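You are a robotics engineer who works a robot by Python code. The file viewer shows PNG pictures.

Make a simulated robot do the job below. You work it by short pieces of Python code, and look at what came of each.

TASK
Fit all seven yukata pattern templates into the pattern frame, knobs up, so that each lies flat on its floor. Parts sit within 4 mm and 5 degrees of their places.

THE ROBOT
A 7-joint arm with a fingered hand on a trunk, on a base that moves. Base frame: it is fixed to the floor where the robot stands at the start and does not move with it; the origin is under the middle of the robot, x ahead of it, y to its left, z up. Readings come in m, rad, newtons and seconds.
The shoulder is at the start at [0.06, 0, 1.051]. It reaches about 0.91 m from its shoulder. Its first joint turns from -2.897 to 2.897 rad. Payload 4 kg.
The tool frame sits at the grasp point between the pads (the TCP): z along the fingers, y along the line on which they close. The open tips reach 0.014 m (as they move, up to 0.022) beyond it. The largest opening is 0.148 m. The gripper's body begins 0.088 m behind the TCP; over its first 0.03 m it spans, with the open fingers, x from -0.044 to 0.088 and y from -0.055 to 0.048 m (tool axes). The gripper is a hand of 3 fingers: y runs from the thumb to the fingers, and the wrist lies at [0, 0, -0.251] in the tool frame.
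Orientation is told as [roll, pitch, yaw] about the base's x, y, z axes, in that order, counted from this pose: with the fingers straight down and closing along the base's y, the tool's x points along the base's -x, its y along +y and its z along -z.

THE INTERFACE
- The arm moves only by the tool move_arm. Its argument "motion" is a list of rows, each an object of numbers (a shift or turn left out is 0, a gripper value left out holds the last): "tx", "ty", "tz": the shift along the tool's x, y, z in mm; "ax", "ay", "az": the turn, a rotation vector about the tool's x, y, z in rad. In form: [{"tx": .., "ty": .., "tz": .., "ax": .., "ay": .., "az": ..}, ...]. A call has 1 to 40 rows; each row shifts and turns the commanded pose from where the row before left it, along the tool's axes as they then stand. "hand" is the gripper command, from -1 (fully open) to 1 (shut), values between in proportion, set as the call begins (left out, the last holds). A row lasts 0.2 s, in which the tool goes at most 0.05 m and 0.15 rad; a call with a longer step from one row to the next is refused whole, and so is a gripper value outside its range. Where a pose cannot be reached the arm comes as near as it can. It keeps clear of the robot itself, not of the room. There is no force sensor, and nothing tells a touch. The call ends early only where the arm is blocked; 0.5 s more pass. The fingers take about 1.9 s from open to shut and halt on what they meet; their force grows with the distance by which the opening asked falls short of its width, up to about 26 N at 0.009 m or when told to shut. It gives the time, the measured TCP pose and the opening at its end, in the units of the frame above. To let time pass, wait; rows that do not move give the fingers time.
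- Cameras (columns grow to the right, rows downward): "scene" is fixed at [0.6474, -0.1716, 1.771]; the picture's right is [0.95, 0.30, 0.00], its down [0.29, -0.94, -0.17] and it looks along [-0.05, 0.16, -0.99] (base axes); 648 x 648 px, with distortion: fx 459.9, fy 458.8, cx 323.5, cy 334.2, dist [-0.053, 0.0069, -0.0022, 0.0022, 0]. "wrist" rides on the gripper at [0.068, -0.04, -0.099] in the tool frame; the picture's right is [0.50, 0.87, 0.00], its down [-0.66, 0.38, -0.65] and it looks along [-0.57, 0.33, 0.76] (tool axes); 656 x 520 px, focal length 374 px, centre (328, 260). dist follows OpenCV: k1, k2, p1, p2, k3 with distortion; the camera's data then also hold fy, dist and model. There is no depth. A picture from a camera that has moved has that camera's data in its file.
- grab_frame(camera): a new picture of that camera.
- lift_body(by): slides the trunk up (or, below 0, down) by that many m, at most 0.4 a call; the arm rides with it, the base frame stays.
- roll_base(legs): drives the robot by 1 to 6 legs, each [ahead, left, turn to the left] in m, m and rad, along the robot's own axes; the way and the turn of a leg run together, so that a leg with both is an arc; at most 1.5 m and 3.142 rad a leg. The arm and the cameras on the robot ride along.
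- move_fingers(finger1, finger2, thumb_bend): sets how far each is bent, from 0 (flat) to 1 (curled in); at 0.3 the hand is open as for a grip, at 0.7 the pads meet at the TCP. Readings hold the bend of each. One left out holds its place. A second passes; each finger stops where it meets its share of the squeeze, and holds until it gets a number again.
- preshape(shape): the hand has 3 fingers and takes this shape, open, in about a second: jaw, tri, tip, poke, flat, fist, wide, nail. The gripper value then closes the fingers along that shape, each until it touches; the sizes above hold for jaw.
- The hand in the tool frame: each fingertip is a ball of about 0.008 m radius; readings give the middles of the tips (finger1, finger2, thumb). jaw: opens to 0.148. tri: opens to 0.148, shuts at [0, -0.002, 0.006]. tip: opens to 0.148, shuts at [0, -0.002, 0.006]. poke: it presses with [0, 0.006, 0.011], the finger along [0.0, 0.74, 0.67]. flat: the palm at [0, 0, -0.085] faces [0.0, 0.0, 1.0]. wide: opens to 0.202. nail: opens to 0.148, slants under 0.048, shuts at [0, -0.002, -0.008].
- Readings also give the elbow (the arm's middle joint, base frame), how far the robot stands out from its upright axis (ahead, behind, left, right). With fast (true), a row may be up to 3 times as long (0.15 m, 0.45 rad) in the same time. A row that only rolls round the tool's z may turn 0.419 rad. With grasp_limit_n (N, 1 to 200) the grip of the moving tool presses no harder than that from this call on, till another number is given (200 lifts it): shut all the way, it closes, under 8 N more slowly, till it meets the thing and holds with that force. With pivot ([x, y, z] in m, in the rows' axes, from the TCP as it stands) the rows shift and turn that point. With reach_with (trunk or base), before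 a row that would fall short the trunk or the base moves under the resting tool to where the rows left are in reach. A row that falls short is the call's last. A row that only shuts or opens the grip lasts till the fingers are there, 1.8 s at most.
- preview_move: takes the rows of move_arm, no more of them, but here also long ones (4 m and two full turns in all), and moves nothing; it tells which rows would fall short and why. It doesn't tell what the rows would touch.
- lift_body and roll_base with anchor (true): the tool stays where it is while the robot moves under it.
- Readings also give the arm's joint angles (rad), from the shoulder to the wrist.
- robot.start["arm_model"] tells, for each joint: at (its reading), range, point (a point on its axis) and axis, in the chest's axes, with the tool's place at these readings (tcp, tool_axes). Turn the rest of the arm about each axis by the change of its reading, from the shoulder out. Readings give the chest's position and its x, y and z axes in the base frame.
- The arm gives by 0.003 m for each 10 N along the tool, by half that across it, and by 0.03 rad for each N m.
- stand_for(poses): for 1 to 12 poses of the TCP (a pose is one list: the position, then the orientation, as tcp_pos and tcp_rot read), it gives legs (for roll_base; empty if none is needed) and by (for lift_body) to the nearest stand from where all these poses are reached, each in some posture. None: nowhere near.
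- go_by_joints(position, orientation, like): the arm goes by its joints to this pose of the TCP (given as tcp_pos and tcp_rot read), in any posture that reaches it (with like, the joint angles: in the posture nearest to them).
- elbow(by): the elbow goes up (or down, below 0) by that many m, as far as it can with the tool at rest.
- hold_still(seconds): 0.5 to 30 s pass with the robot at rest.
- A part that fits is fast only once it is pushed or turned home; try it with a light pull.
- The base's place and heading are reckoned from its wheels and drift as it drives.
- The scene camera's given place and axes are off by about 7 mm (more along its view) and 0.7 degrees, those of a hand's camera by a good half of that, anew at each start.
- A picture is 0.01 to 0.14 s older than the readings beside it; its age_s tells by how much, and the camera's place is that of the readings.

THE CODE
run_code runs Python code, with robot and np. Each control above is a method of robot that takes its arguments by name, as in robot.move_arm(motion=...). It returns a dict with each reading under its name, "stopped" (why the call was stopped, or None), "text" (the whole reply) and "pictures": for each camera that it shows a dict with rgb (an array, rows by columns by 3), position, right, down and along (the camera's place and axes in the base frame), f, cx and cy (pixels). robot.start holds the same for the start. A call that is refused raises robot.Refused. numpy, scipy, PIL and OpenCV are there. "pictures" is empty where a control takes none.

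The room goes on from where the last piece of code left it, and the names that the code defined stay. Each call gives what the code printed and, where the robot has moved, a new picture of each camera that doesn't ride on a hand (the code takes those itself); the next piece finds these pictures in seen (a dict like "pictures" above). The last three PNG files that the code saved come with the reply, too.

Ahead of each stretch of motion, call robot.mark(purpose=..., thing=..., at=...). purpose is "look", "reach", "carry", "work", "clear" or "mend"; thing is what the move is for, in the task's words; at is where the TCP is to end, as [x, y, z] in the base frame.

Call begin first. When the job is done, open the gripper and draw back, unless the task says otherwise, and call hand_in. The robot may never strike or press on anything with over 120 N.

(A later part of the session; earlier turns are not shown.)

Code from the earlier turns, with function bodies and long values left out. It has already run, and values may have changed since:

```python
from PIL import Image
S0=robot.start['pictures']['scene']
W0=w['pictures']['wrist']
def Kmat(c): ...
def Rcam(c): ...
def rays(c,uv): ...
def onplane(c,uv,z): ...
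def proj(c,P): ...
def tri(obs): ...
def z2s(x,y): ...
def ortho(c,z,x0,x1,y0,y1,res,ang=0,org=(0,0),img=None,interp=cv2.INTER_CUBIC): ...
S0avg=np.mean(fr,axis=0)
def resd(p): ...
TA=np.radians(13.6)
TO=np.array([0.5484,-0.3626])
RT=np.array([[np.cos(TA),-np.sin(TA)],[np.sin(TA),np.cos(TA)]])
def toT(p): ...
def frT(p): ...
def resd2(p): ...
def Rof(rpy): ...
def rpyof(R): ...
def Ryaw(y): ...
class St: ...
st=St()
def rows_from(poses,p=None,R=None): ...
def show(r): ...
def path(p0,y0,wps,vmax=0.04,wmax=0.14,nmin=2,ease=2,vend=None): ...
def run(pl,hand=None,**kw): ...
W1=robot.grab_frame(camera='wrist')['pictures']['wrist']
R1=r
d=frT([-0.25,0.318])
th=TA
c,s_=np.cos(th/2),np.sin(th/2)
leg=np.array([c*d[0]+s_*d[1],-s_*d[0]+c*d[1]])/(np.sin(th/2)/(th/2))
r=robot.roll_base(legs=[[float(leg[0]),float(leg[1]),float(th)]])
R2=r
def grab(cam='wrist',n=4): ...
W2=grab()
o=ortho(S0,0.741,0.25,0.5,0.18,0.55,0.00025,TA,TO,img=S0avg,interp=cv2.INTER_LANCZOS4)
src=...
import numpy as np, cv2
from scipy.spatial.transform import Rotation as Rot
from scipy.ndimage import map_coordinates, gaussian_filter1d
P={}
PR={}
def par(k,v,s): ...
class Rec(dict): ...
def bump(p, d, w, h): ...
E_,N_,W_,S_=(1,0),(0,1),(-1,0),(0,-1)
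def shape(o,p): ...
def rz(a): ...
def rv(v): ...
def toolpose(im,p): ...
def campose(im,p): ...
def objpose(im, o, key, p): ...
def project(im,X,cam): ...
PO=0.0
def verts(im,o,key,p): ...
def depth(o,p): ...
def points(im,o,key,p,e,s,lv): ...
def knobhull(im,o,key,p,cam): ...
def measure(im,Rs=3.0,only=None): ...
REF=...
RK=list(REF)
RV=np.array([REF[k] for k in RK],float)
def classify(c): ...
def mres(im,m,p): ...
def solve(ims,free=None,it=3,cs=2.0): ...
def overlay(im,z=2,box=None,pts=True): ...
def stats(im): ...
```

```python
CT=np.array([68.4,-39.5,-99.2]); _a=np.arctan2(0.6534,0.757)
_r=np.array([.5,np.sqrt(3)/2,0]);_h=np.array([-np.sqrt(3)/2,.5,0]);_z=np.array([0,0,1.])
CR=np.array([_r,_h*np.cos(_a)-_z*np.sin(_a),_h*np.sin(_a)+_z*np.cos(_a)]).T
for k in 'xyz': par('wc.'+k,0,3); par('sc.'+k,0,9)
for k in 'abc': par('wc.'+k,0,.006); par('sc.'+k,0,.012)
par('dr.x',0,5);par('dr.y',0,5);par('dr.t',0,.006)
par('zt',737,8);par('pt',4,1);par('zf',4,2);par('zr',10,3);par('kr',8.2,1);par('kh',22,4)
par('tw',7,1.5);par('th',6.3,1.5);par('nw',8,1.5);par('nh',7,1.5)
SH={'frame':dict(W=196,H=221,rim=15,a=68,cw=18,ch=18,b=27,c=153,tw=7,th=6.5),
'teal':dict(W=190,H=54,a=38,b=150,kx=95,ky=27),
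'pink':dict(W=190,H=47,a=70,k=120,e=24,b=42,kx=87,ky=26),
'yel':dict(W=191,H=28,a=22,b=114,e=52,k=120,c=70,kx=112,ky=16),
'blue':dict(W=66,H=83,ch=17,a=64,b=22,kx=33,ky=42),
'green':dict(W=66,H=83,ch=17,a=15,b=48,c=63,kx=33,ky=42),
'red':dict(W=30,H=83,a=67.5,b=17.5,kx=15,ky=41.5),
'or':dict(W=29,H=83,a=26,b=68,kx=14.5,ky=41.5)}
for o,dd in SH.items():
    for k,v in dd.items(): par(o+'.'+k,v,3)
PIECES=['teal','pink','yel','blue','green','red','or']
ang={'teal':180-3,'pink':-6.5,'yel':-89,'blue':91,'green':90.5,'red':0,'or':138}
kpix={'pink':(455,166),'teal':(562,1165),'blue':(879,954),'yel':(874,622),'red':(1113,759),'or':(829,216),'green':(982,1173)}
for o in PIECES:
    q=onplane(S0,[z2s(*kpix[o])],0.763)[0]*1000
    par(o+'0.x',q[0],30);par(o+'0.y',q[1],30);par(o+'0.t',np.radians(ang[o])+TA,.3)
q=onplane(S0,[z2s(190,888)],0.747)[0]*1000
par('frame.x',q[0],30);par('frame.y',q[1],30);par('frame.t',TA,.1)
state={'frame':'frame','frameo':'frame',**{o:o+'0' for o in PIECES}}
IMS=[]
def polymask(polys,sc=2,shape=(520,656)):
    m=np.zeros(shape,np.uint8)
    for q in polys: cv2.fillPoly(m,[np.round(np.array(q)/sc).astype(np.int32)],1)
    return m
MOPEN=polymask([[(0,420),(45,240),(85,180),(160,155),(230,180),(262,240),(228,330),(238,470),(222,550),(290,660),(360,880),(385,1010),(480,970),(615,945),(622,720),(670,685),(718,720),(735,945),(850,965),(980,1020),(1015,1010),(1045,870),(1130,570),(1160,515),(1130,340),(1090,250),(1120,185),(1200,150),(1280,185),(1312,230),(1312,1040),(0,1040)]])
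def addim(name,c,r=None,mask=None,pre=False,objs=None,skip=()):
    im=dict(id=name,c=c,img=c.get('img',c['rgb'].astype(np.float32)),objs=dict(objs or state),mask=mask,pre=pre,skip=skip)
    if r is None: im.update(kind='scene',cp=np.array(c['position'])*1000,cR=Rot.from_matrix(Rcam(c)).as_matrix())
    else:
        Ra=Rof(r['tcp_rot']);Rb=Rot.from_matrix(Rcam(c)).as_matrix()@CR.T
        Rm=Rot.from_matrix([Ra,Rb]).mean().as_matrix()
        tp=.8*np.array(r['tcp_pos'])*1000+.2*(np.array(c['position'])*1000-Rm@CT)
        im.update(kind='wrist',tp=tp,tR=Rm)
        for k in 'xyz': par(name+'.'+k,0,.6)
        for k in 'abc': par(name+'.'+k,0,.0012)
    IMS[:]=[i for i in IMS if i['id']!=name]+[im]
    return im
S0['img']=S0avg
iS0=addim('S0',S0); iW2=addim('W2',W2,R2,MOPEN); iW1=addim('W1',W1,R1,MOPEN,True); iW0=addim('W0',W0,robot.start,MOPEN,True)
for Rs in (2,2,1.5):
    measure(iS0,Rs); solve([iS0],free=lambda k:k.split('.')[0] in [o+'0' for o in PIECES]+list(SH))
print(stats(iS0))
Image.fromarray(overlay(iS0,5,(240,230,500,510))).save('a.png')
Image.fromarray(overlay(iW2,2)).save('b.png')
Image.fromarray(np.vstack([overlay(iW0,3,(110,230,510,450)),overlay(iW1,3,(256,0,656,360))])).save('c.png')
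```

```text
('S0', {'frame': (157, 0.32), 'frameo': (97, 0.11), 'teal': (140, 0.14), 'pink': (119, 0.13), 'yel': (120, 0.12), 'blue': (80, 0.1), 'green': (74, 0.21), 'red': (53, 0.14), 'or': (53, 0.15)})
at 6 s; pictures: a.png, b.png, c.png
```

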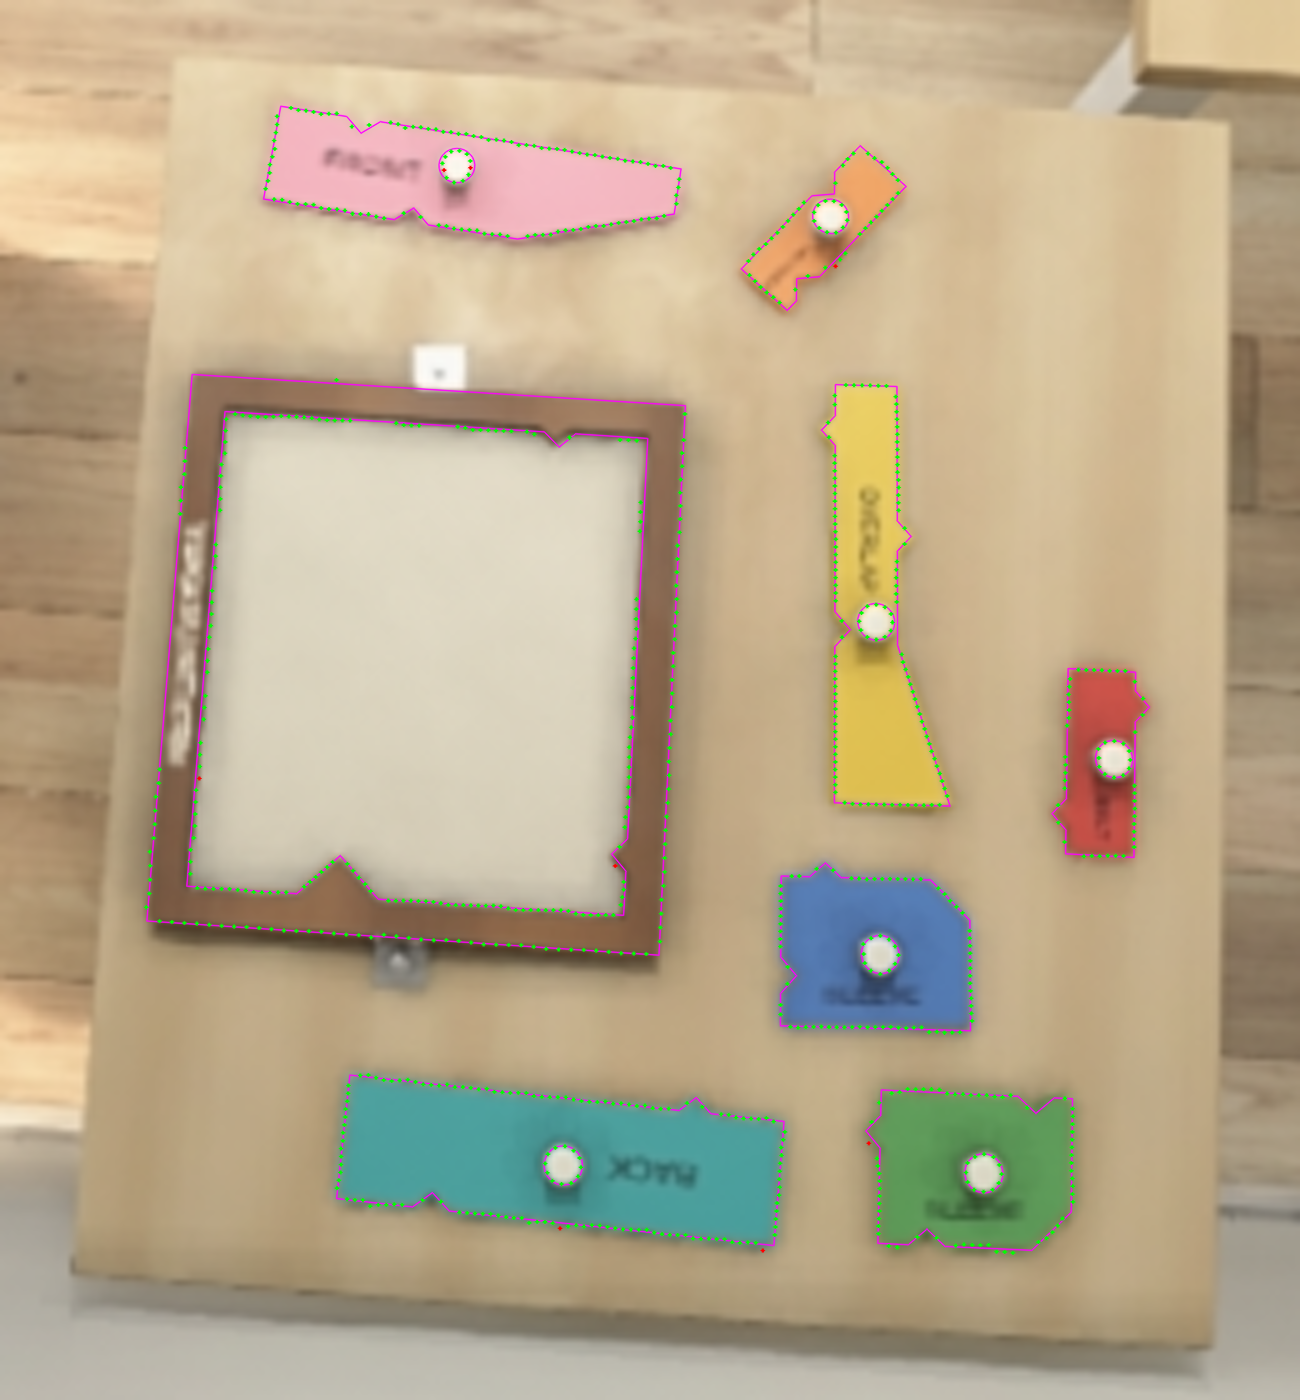

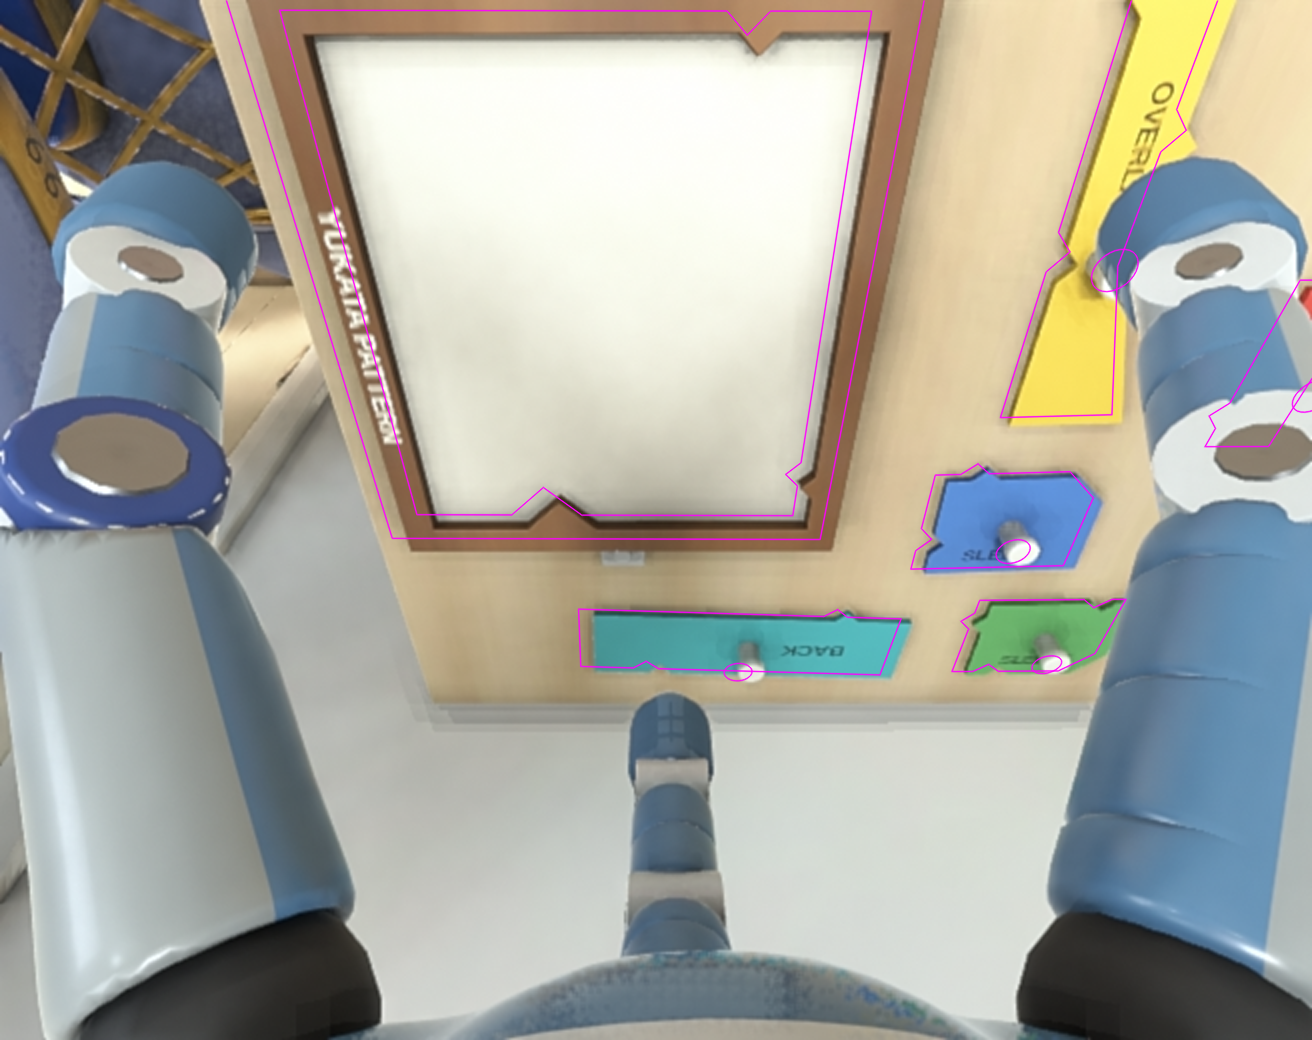

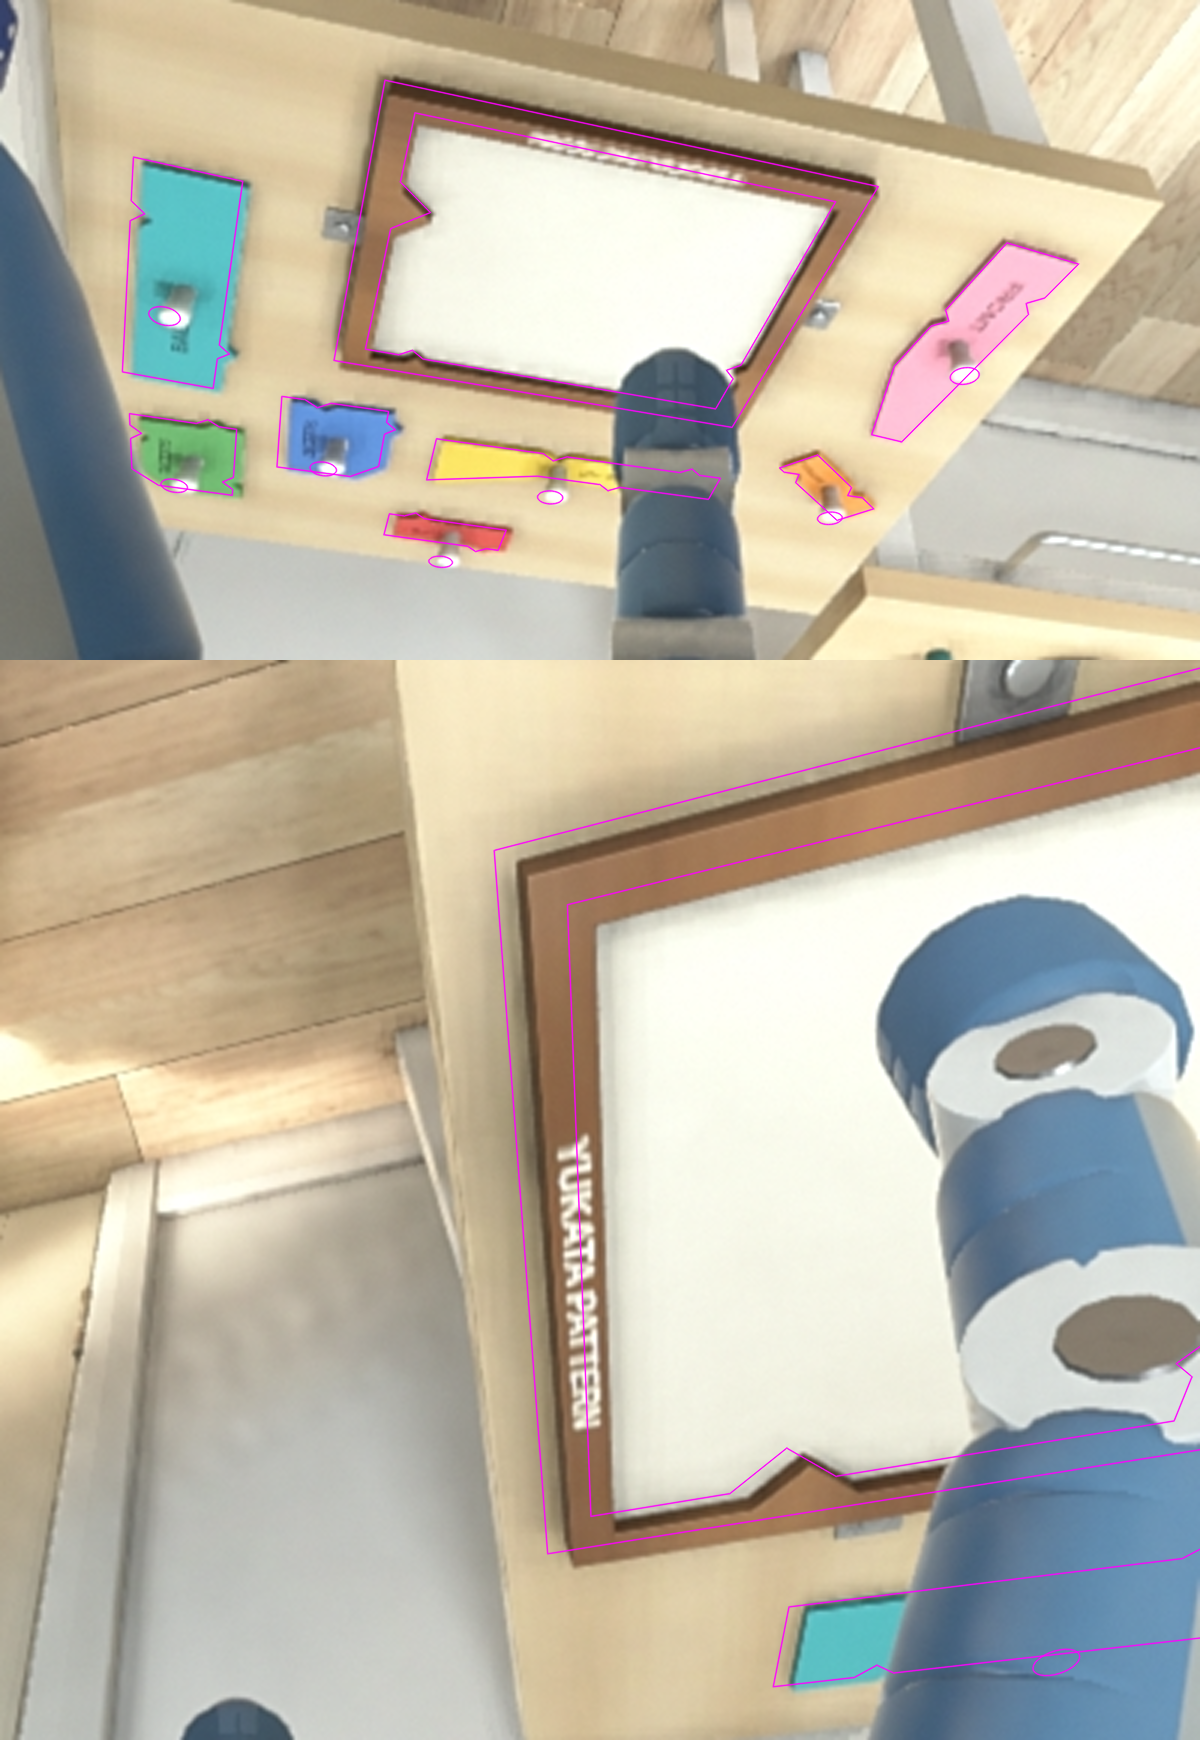

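```python
for Rs in (13,9,6,4,2.5,2,1.5):
    for im in IMS: measure(im,Rs if im['kind']=='wrist' else 1.5)
    if Rs>3:
        for im in IMS:
            if im['kind']=='wrist':
                for m in im['meas']: m['w']=m['w']*(m['lv']==0)*2.5/Rs
    sd=solve(IMS,free=(lambda k:k.split('.')[0] not in list(SH)+['tw','th','nw','nh','kr','pt','zf'] or k in('frame.x','frame.y','frame.t')) if Rs>3 else None)
for im in IMS: print(stats(im))
def pp(pref,sd=None):
    print(' '.join(f"{k}={P[k]:.{4 if abs(PR[k][1])<.35 else 2}f}"+(f"({sd[k]:.2g})" if sd and k in sd else '') for k in P if k.split('.')[0] in pref))
pp(['wc','sc','dr','zt','pt','zf','zr','kr','kh','tw','th','nw','nh'],sd)
for o in SH: pp([o,o+'0'],sd)
Image.fromarray(overlay(iW2,2)).save('b.png')
Image.fromarray(np.vstack([overlay(iW0,3,(110,230,510,450)),overlay(iW1,3,(256,0,656,360))])).save('c.png')
```

```text
('S0', {'frame': (158, 0.67), 'frameo': (97, 0.13), 'teal': (140, 0.14), 'pink': (121, 0.18), 'yel': (120, 0.18), 'blue': (78, 0.14), 'green': (74, 0.23), 'red': (55, 0.15), 'or': (54, 0.14)})
('W2', {'frame': (280, 0.26), 'frameo': (117, 0.22), 'teal': (99, 0.08), 'yel': (111, 0.08), 'blue': (71, 0.14), 'green': (55, 0.2)})
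('W1', {'frame': (109, 0.11), 'frameo': (137, 0.08), 'teal': (22, 0.08)})
('W0', {'frame': (68, 0.21), 'frameo': (113, 0.09), 'teal': (65, 0.13), 'pink': (57, 0.21), 'yel': (43, 0.16), 'blue': (35, 0.1), 'green': (27, 0.12), 'red': (32, 0.24), 'or': (32, 0.23)})
wc.x=1.01(1.2) sc.x=0.86(4.9) wc.y=-4.59(1.3) sc.y=-1.51(4.5) wc.z=-0.28(2.7) sc.z=-2.11(3.8) wc.a=-0.0008(0.001) sc.a=-0.0010(0.0044) wc.b=-0.0003(0.001) sc.b=-0.0035(0.0048) wc.c=0.0038(0.0047) sc.c=0.0022(0.0049) dr.x=0.67(1.3) dr.y=0.40(1.6) dr.t=-0.0020(0.0016) zt=736.65(3) pt=3.76(0.19) zf=3.32(0.26) zr=13.74(0.21) kr=7.93(0.084) kh=19.58(0.24) tw=7.08(1.2) th=6.39(1.2) nw=7.56(0.96) nh=6.87(0.89)
frame.W=192.94(0.77) frame.H=216.88(0.85) frame.rim=15.40(0.083) frame.a=66.52(0.36) frame.cw=17.95(0.59) frame.ch=17.78(0.57) frame.b=26.72(0.7) frame.c=150.10(0.65) frame.tw=7.06(0.69) frame.th=6.18(0.7) frame.x=549.69(0.98) frame.y=-193.05(0.97) frame.t=0.2375(0.0048)
teal.W=190.89(0.82) teal.H=53.12(0.33) teal.a=39.33(1.6) teal.b=149.13(1.1) teal.kx=95.32(0.52) teal.ky=26.38(0.37) teal0.x=741.71(1.1) teal0.y=-256.41(1) teal0.t=3.3397(0.0053)
pink.W=189.89(1.2) pink.H=46.24(0.77) pink.a=69.72(2.5) pink.k=119.77(2.8) pink.e=23.91(1.9) pink.b=39.49(1.7) pink.kx=87.19(0.83) pink.ky=24.13(0.81) pink0.x=566.54(1.8) pink0.y=154.68(1.6) pink0.t=0.1414(0.0068)
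yel.W=191.61(0.98) yel.H=29.31(0.19) yel.a=21.81(2.1) yel.b=113.89(1) yel.e=52.70(0.55) yel.k=120.60(1.7) yel.c=70.17(1) yel.kx=112.11(0.88) yel.ky=15.07(0.46) yel0.x=805.56(1.4) yel0.y=9.06(1.3) yel0.t=-1.3009(0.0055)
blue.W=65.02(0.51) blue.H=83.06(0.71) blue.ch=17.22(0.94) blue.a=64.02(0.97) blue.b=21.44(1.1) blue.kx=32.02(0.36) blue.ky=43.63(0.4) blue0.x=846.74(1.2) blue0.y=-130.20(1.3) blue0.t=1.8569(0.0092)
green.W=65.57(0.64) green.H=83.28(0.86) green.ch=17.17(1) green.a=16.56(1.3) green.b=47.64(1) green.c=63.19(1.2) green.kx=34.01(0.57) green.ky=43.42(0.66) green0.x=914.60(1.4) green0.y=-206.42(1.6) green0.t=1.8347(0.015)
red.W=30.32(1.2) red.H=83.17(0.97) red.a=67.75(1.8) red.b=17.59(2.6) red.kx=15.66(1.2) red.ky=42.20(0.81) red0.x=922.96(1.7) red0.y=-17.66(1.7) red0.t=0.2474(0.023)
or.W=28.69(0.81) or.H=82.90(1.8) or.a=25.89(2.8) or.b=68.11(2) or.kx=13.95(0.75) or.ky=42.16(0.96) or0.x=736.18(1.9) or0.y=182.85(1.7) or0.t=2.6824(0.019)
at 6 s; pictures: b.png, c.png
```

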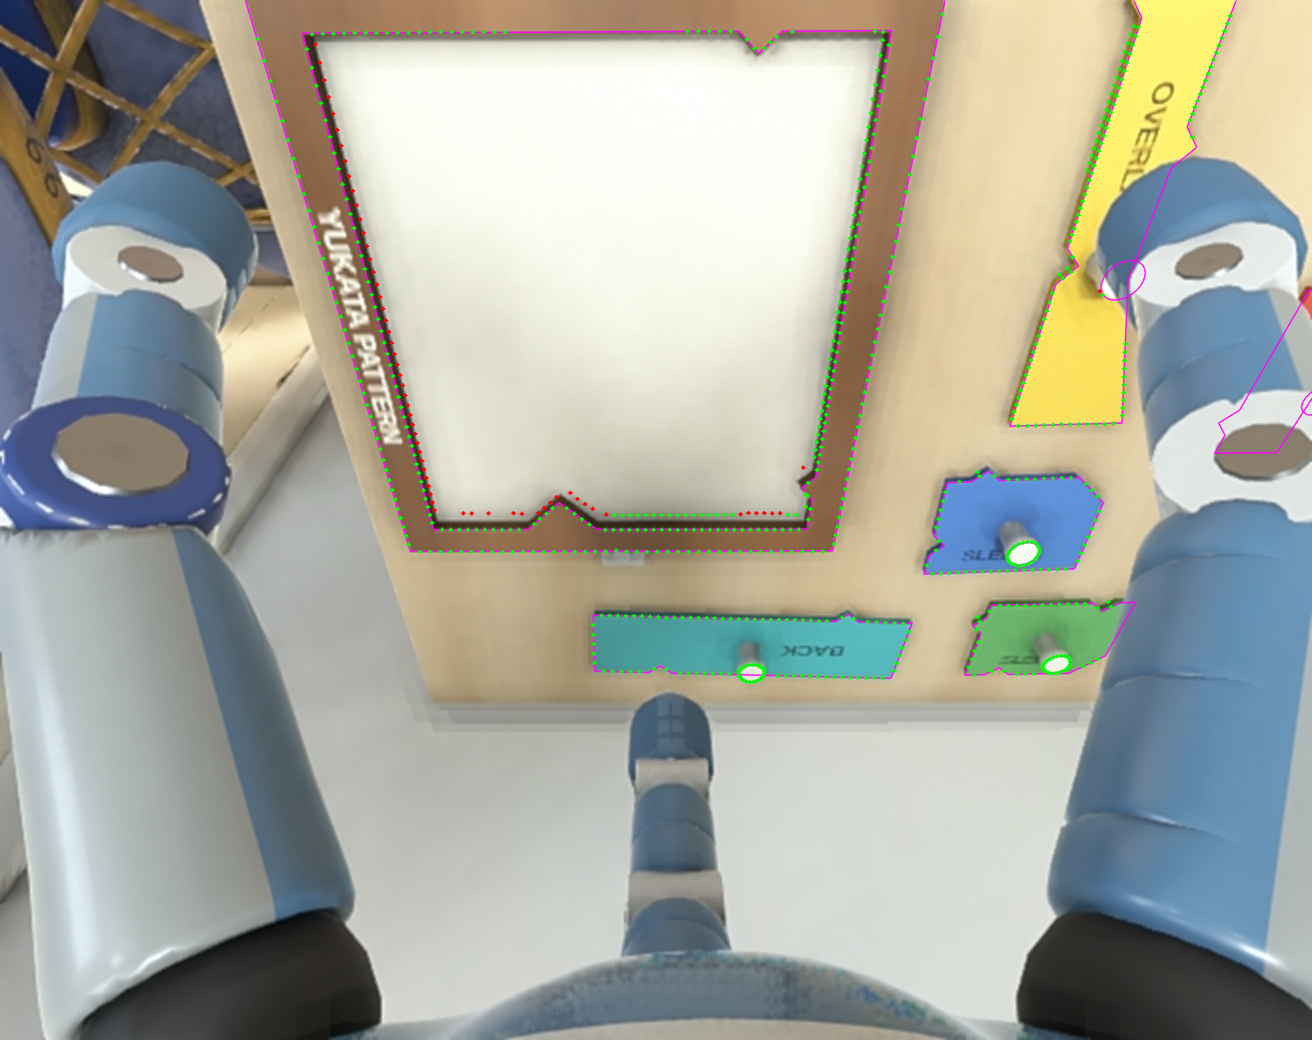

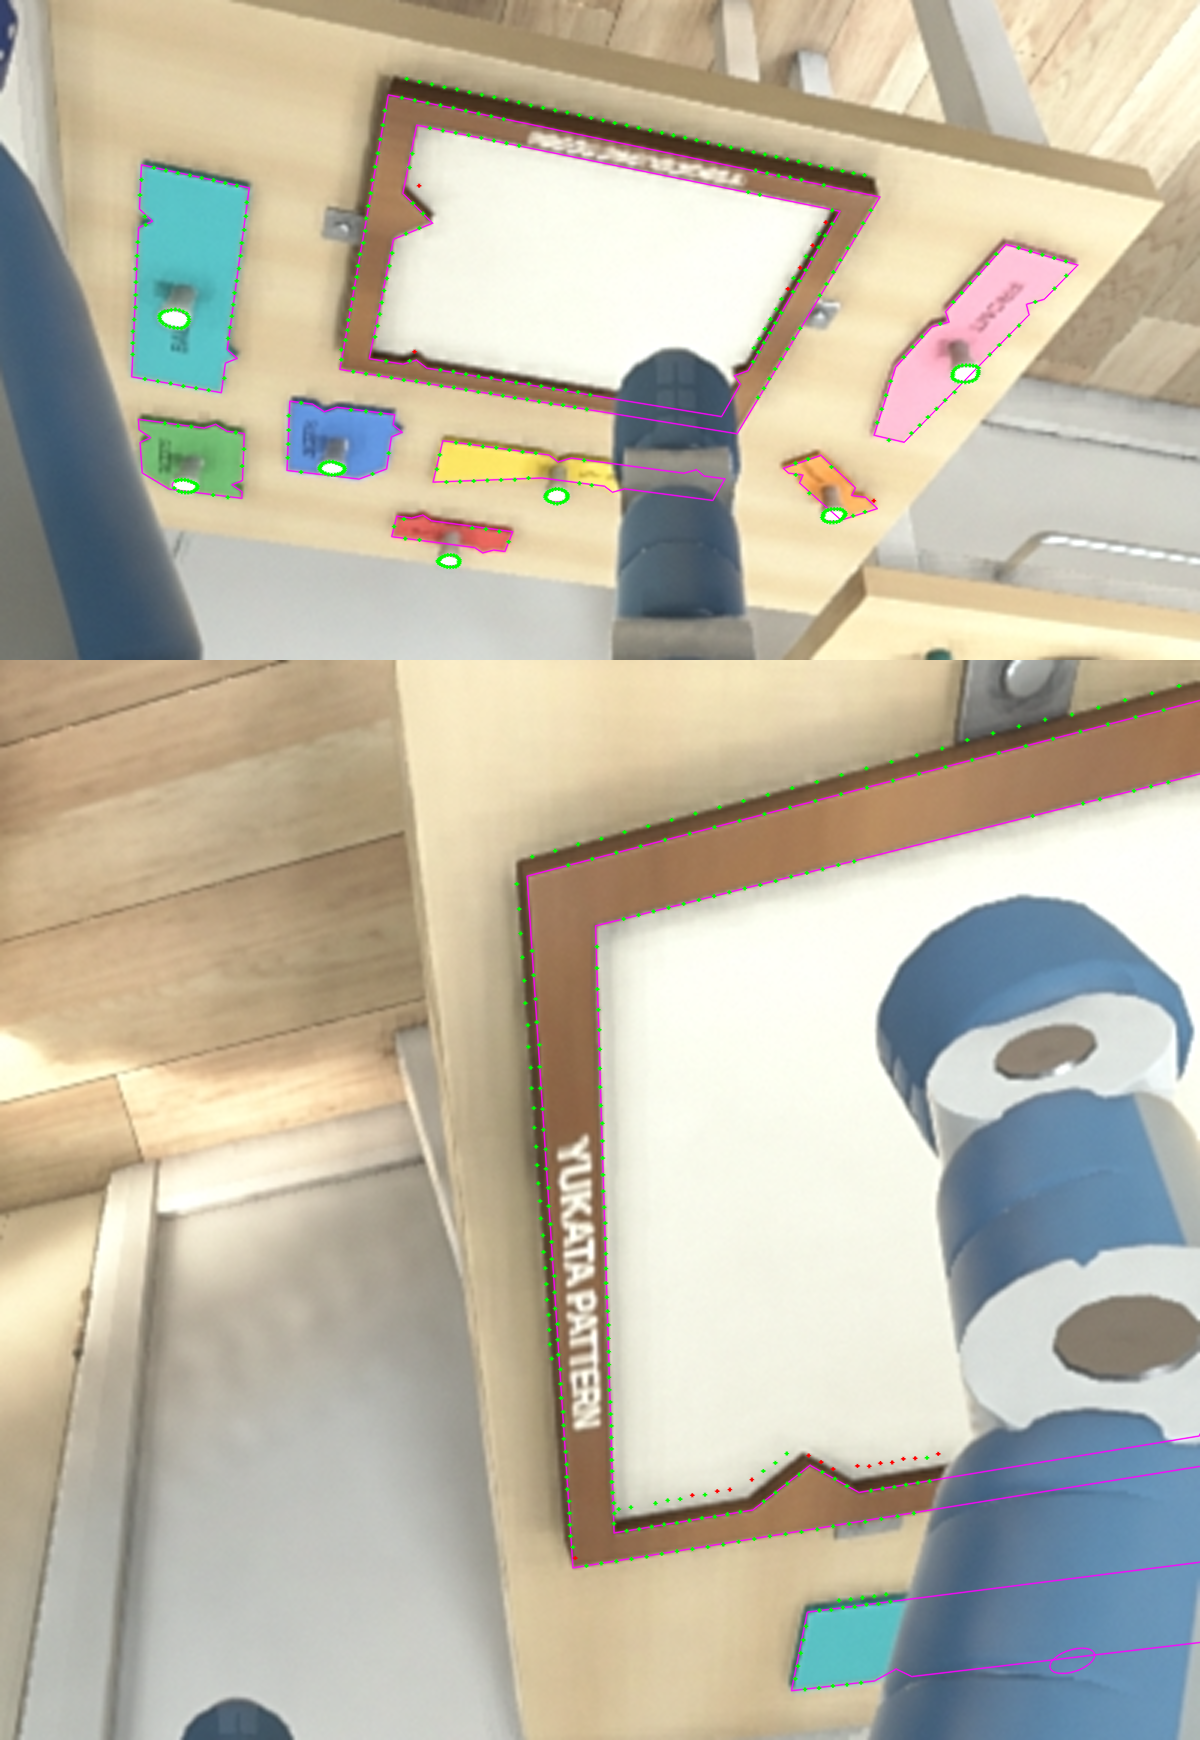

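```python
par('zf',8,2); P['zf']=P['zr']-6
iS0['skip']=('frame',)
for Rs in (2.5,2,1.5):
    for im in IMS: measure(im,Rs if im['kind']=='wrist' else 1.5)
    sd=solve(IMS)
for im in IMS: print(stats(im))
pp(['wc','zt','pt','zf','zr','kr','kh','frame','teal','teal0'],sd)
# commanded pose after the drive
st.p=np.array([0.6259,0.0037,0.940]); st.y=-1.8555; st.R=Ryaw(st.y)
def hval(g): return 1-2*g/0.148
def knob(o): k=state[o]; return np.array([P[k+'.x'],P[k+'.y'],P['zt']+P['pt']+P['kh']])/1000
k=knob('teal'); hov=k+np.r_[RT@[-0.004,0.03],0.055]
pl=path(st.p,st.y,[(hov,st.y)],vmax=0.03)
print(len(pl),hov)
robot.mark(purpose='reach',thing='back template',at=[float(x) for x in k])
r=run(pl,hand=hval(0.036)); print(r['fingertips'],r['bend'])
W3=grab(); R3=r
Image.fromarray(W3['rgb']).resize((1312,1040),Image.BICUBIC).save('w.png')
```

```text
('S0', {'frameo': (96, 0.14), 'teal': (140, 0.13), 'pink': (121, 0.14), 'yel': (120, 0.15), 'blue': (78, 0.14), 'green': (73, 0.24), 'red': (54, 0.14), 'or': (54, 0.14)})
('W2', {'frame': (248, 0.13), 'frameo': (117, 0.08), 'teal': (99, 0.09), 'yel': (110, 0.08), 'blue': (71, 0.14), 'green': (56, 0.21)})
('W1', {'frame': (110, 0.11), 'frameo': (136, 0.08), 'teal': (20, 0.09)})
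('W0', {'frame': (72, 0.22), 'frameo': (113, 0.09), 'teal': (65, 0.15), 'pink': (57, 0.17), 'yel': (43, 0.14), 'blue': (35, 0.1), 'green': (27, 0.12), 'red': (32, 0.23), 'or': (32, 0.23)})
wc.x=0.95(1.2) wc.y=-4.46(1.3) wc.z=-0.48(2.7) wc.a=0.0001(0.00099) wc.b=0.0003(0.001) wc.c=0.0038(0.0047) zt=736.35(3) pt=3.74(0.2) zf=6.86(0.23) zr=13.81(0.21) kr=7.92(0.084) kh=19.54(0.24) frame.W=192.64(0.78) frame.H=217.00(0.87) frame.rim=15.48(0.086) frame.a=66.40(0.34) frame.cw=17.98(0.51) frame.ch=17.90(0.5) frame.b=26.57(0.65) frame.c=149.96(0.67) frame.tw=6.84(0.81) frame.th=6.26(0.76) teal.W=190.80(0.83) teal.H=53.13(0.34) teal.a=39.31(1.6) teal.b=149.05(1.1) teal.kx=95.23(0.52) teal.ky=26.52(0.38) teal0.x=741.63(1.1) teal0.y=-256.23(1.1) teal0.t=3.3396(0.0054) frame.x=549.76(0.98) frame.y=-193.01(0.97) frame.t=0.2376(0.0048)
12 [ 0.73068645 -0.22801513  0.8146305 ]
{'stopped': None, 'clock': 9.0, 'tcp_pos': [0.7299, -0.2279, 0.8146], 'tcp_rot': [-0.006, 0.002, -1.857], 'finger_gap': 0.0345, 'joint angles': [0.501, 0.646, -0.03, 1.834, 0.031, 0.665, -0.024], 'elbow': [0.5138, -0.1602, 1.2993], 'chest position': [0.2315, -0.1139, 1.051]}
  cmd [ 0.7307 -0.228   0.8146] -1.8555 err mm [-0.8  0.1 -0. ] rot err [ 0.0036  0.0052 -0.0015]
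[[0.0219, 0.0134, 0.0059], [-0.0225, 0.0131, 0.0057], [0.0001, -0.0259, 0.0062]] [0.61, 0.61, 0.6]
at 9 s; pictures: scene, w.png
```

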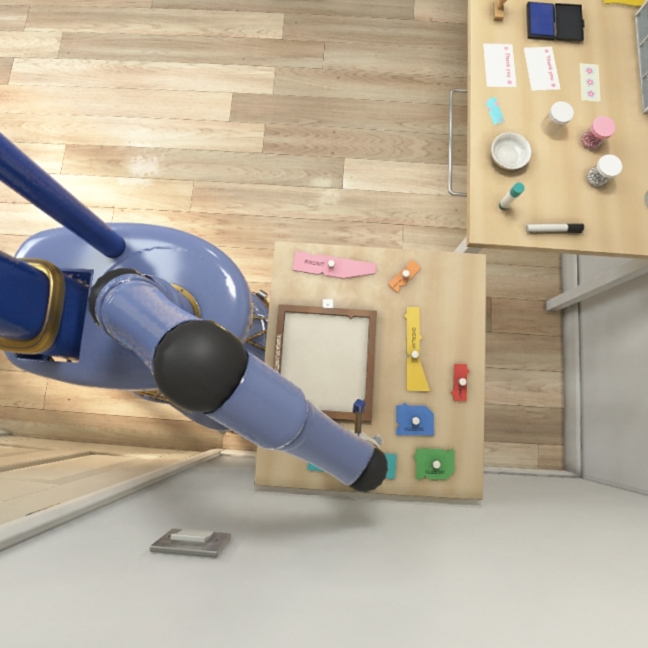

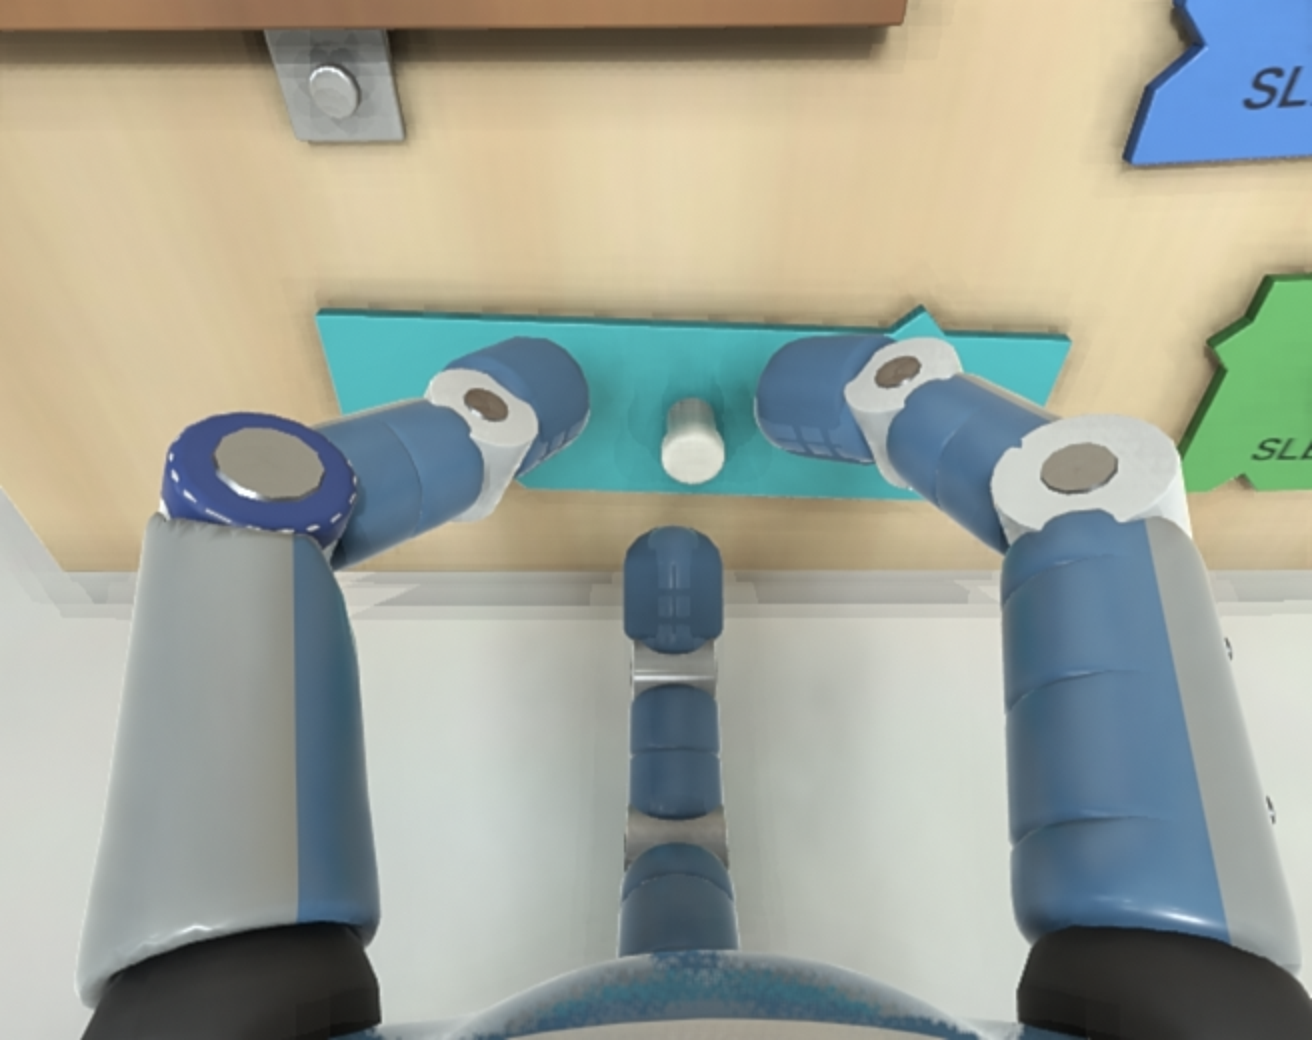

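```python
MAPP=polymask([[(70,1040),(75,960),(145,520),(158,460),(190,412),(250,406),(320,422),(420,395),(440,365),(520,330),(570,345),(596,400),(570,455),(520,482),(480,522),(440,530),(345,575),(385,900),(385,1010),(480,970),(612,945),(618,560),(640,525),(700,520),(728,560),(742,945),(850,965),(1012,1015),(1005,900),(995,555),(900,490),(870,468),(790,460),(748,410),(765,350),(810,330),(930,332),(965,370),(1060,412),(1130,410),(1180,450),(1200,540),(1312,980),(1312,1040)]])
iW3=addim('W3',W3,R3,MAPP)
def fitnew(im,Rss=(10,6,4,2.5,2),extra=()):
    ids=[im['id']]+list(extra)
    for Rs in Rss:
        measure(im,Rs)
        if Rs>3:
            for m in im['meas']: m['w']=m['w']*(m['lv']==0)*2.5/Rs
        solve([im],free=lambda k:k.split('.')[0] in ids,it=2)
def fitall(n=2,ims=None):
    global sd
    for i in range(n):
        for im in (ims or IMS): measure(im,2 if im['kind']=='wrist' else 1.5)
        sd=solve(IMS,it=2)
fitnew(iW3); fitall()
for im in IMS: print(stats(im))
pp(['wc','zt','pt','zf','zr','kr','kh','frame','teal','teal0','W3','W2','tw','th','nw','nh'],sd)
def tips_overlay(I,im,tips,z=2):
    cam=(CT+np.array([P['wc.x'],P['wc.y'],P['wc.z']]),rv([P['wc.a'],P['wc.b'],P['wc.c']])@CR)
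    for t in np.array(tips)*1000:
        d=t-cam[0];d/=np.linalg.norm(d);e1=np.cross(d,[0,0,1]);e1/=np.linalg.norm(e1);e2=np.cross(d,e1)
        a=np.linspace(0,6.283,40);uv=project(im,t+8*(np.outer(np.cos(a),e1)+np.outer(np.sin(a),e2)),cam)
        cv2.polylines(I,[np.round(((uv+.5)*z-.5)*16).astype(np.int32)],True,(255,255,0),1,cv2.LINE_AA,4)
    return I
Image.fromarray(tips_overlay(overlay(iW3,2),iW3,R3['fingertips'])).save('b.png')
Image.fromarray(tips_overlay(overlay(iW2,2,pts=False),iW2,R2['fingertips'])).save('c.png')
Image.fromarray(W3['rgb'][150:270,270:420]).resize((1200,960),Image.BICUBIC).save('a.png')
```

```text
('S0', {'frameo': (96, 0.13), 'teal': (140, 0.11), 'pink': (121, 0.15), 'yel': (121, 0.14), 'blue': (79, 0.15), 'green': (74, 0.23), 'red': (57, 0.14), 'or': (55, 0.13)})
('W2', {'frame': (248, 0.14), 'frameo': (117, 0.08), 'teal': (99, 0.1), 'yel': (118, 0.07), 'blue': (73, 0.15), 'green': (55, 0.13)})
('W1', {'frame': (114, 0.11), 'frameo': (137, 0.1), 'teal': (24, 0.09)})
('W0', {'frame': (72, 0.23), 'frameo': (112, 0.08), 'teal': (65, 0.14), 'pink': (57, 0.18), 'yel': (43, 0.15), 'blue': (35, 0.1), 'green': (27, 0.12), 'red': (32, 0.24), 'or': (33, 0.21)})
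('W3', {'frameo': (30, 0.4), 'teal': (182, 0.12), 'blue': (52, 0.13), 'green': (56, 0.08)})
wc.x=0.82(0.82) wc.y=-4.64(0.91) wc.z=-0.46(2.7) wc.a=-0.0001(0.00094) wc.b=0.0001(0.00099) wc.c=0.0028(0.0029) zt=736.51(2.8) pt=3.93(0.081) zf=6.98(0.2) zr=13.93(0.18) kr=7.89(0.059) kh=19.51(0.22) tw=6.79(0.4) th=6.71(0.39) nw=7.40(0.21) nh=7.25(0.21) frame.W=192.55(0.47) frame.H=216.91(0.5) frame.rim=15.45(0.067) frame.a=66.36(0.26) frame.cw=17.97(0.5) frame.ch=17.89(0.5) frame.b=26.55(0.65) frame.c=149.87(0.47) frame.tw=6.84(0.81) frame.th=6.27(0.76) teal.W=190.57(0.54) teal.H=52.91(0.17) teal.a=39.47(0.33) teal.b=149.05(0.94) teal.kx=95.24(0.31) teal.ky=26.29(0.2) teal0.x=741.85(0.75) teal0.y=-256.08(0.74) teal0.t=3.3402(0.003) frame.x=550.05(0.84) frame.y=-193.12(0.84) frame.t=0.2390(0.0028) W2.x=0.06(0.54) W2.y=0.00(0.52) W2.z=-0.03(0.38) W2.a=-0.0004(0.00095) W2.b=-0.0003(0.00092) W2.c=0.0003(0.00091) W3.x=-0.08(0.55) W3.y=0.01(0.52) W3.z=-0.16(0.44) W3.a=0.0001(0.0011) W3.b=-0.0000(0.0011) W3.c=-0.0002(0.00093)
at 9 s; pictures: b.png, c.png, a.png
```

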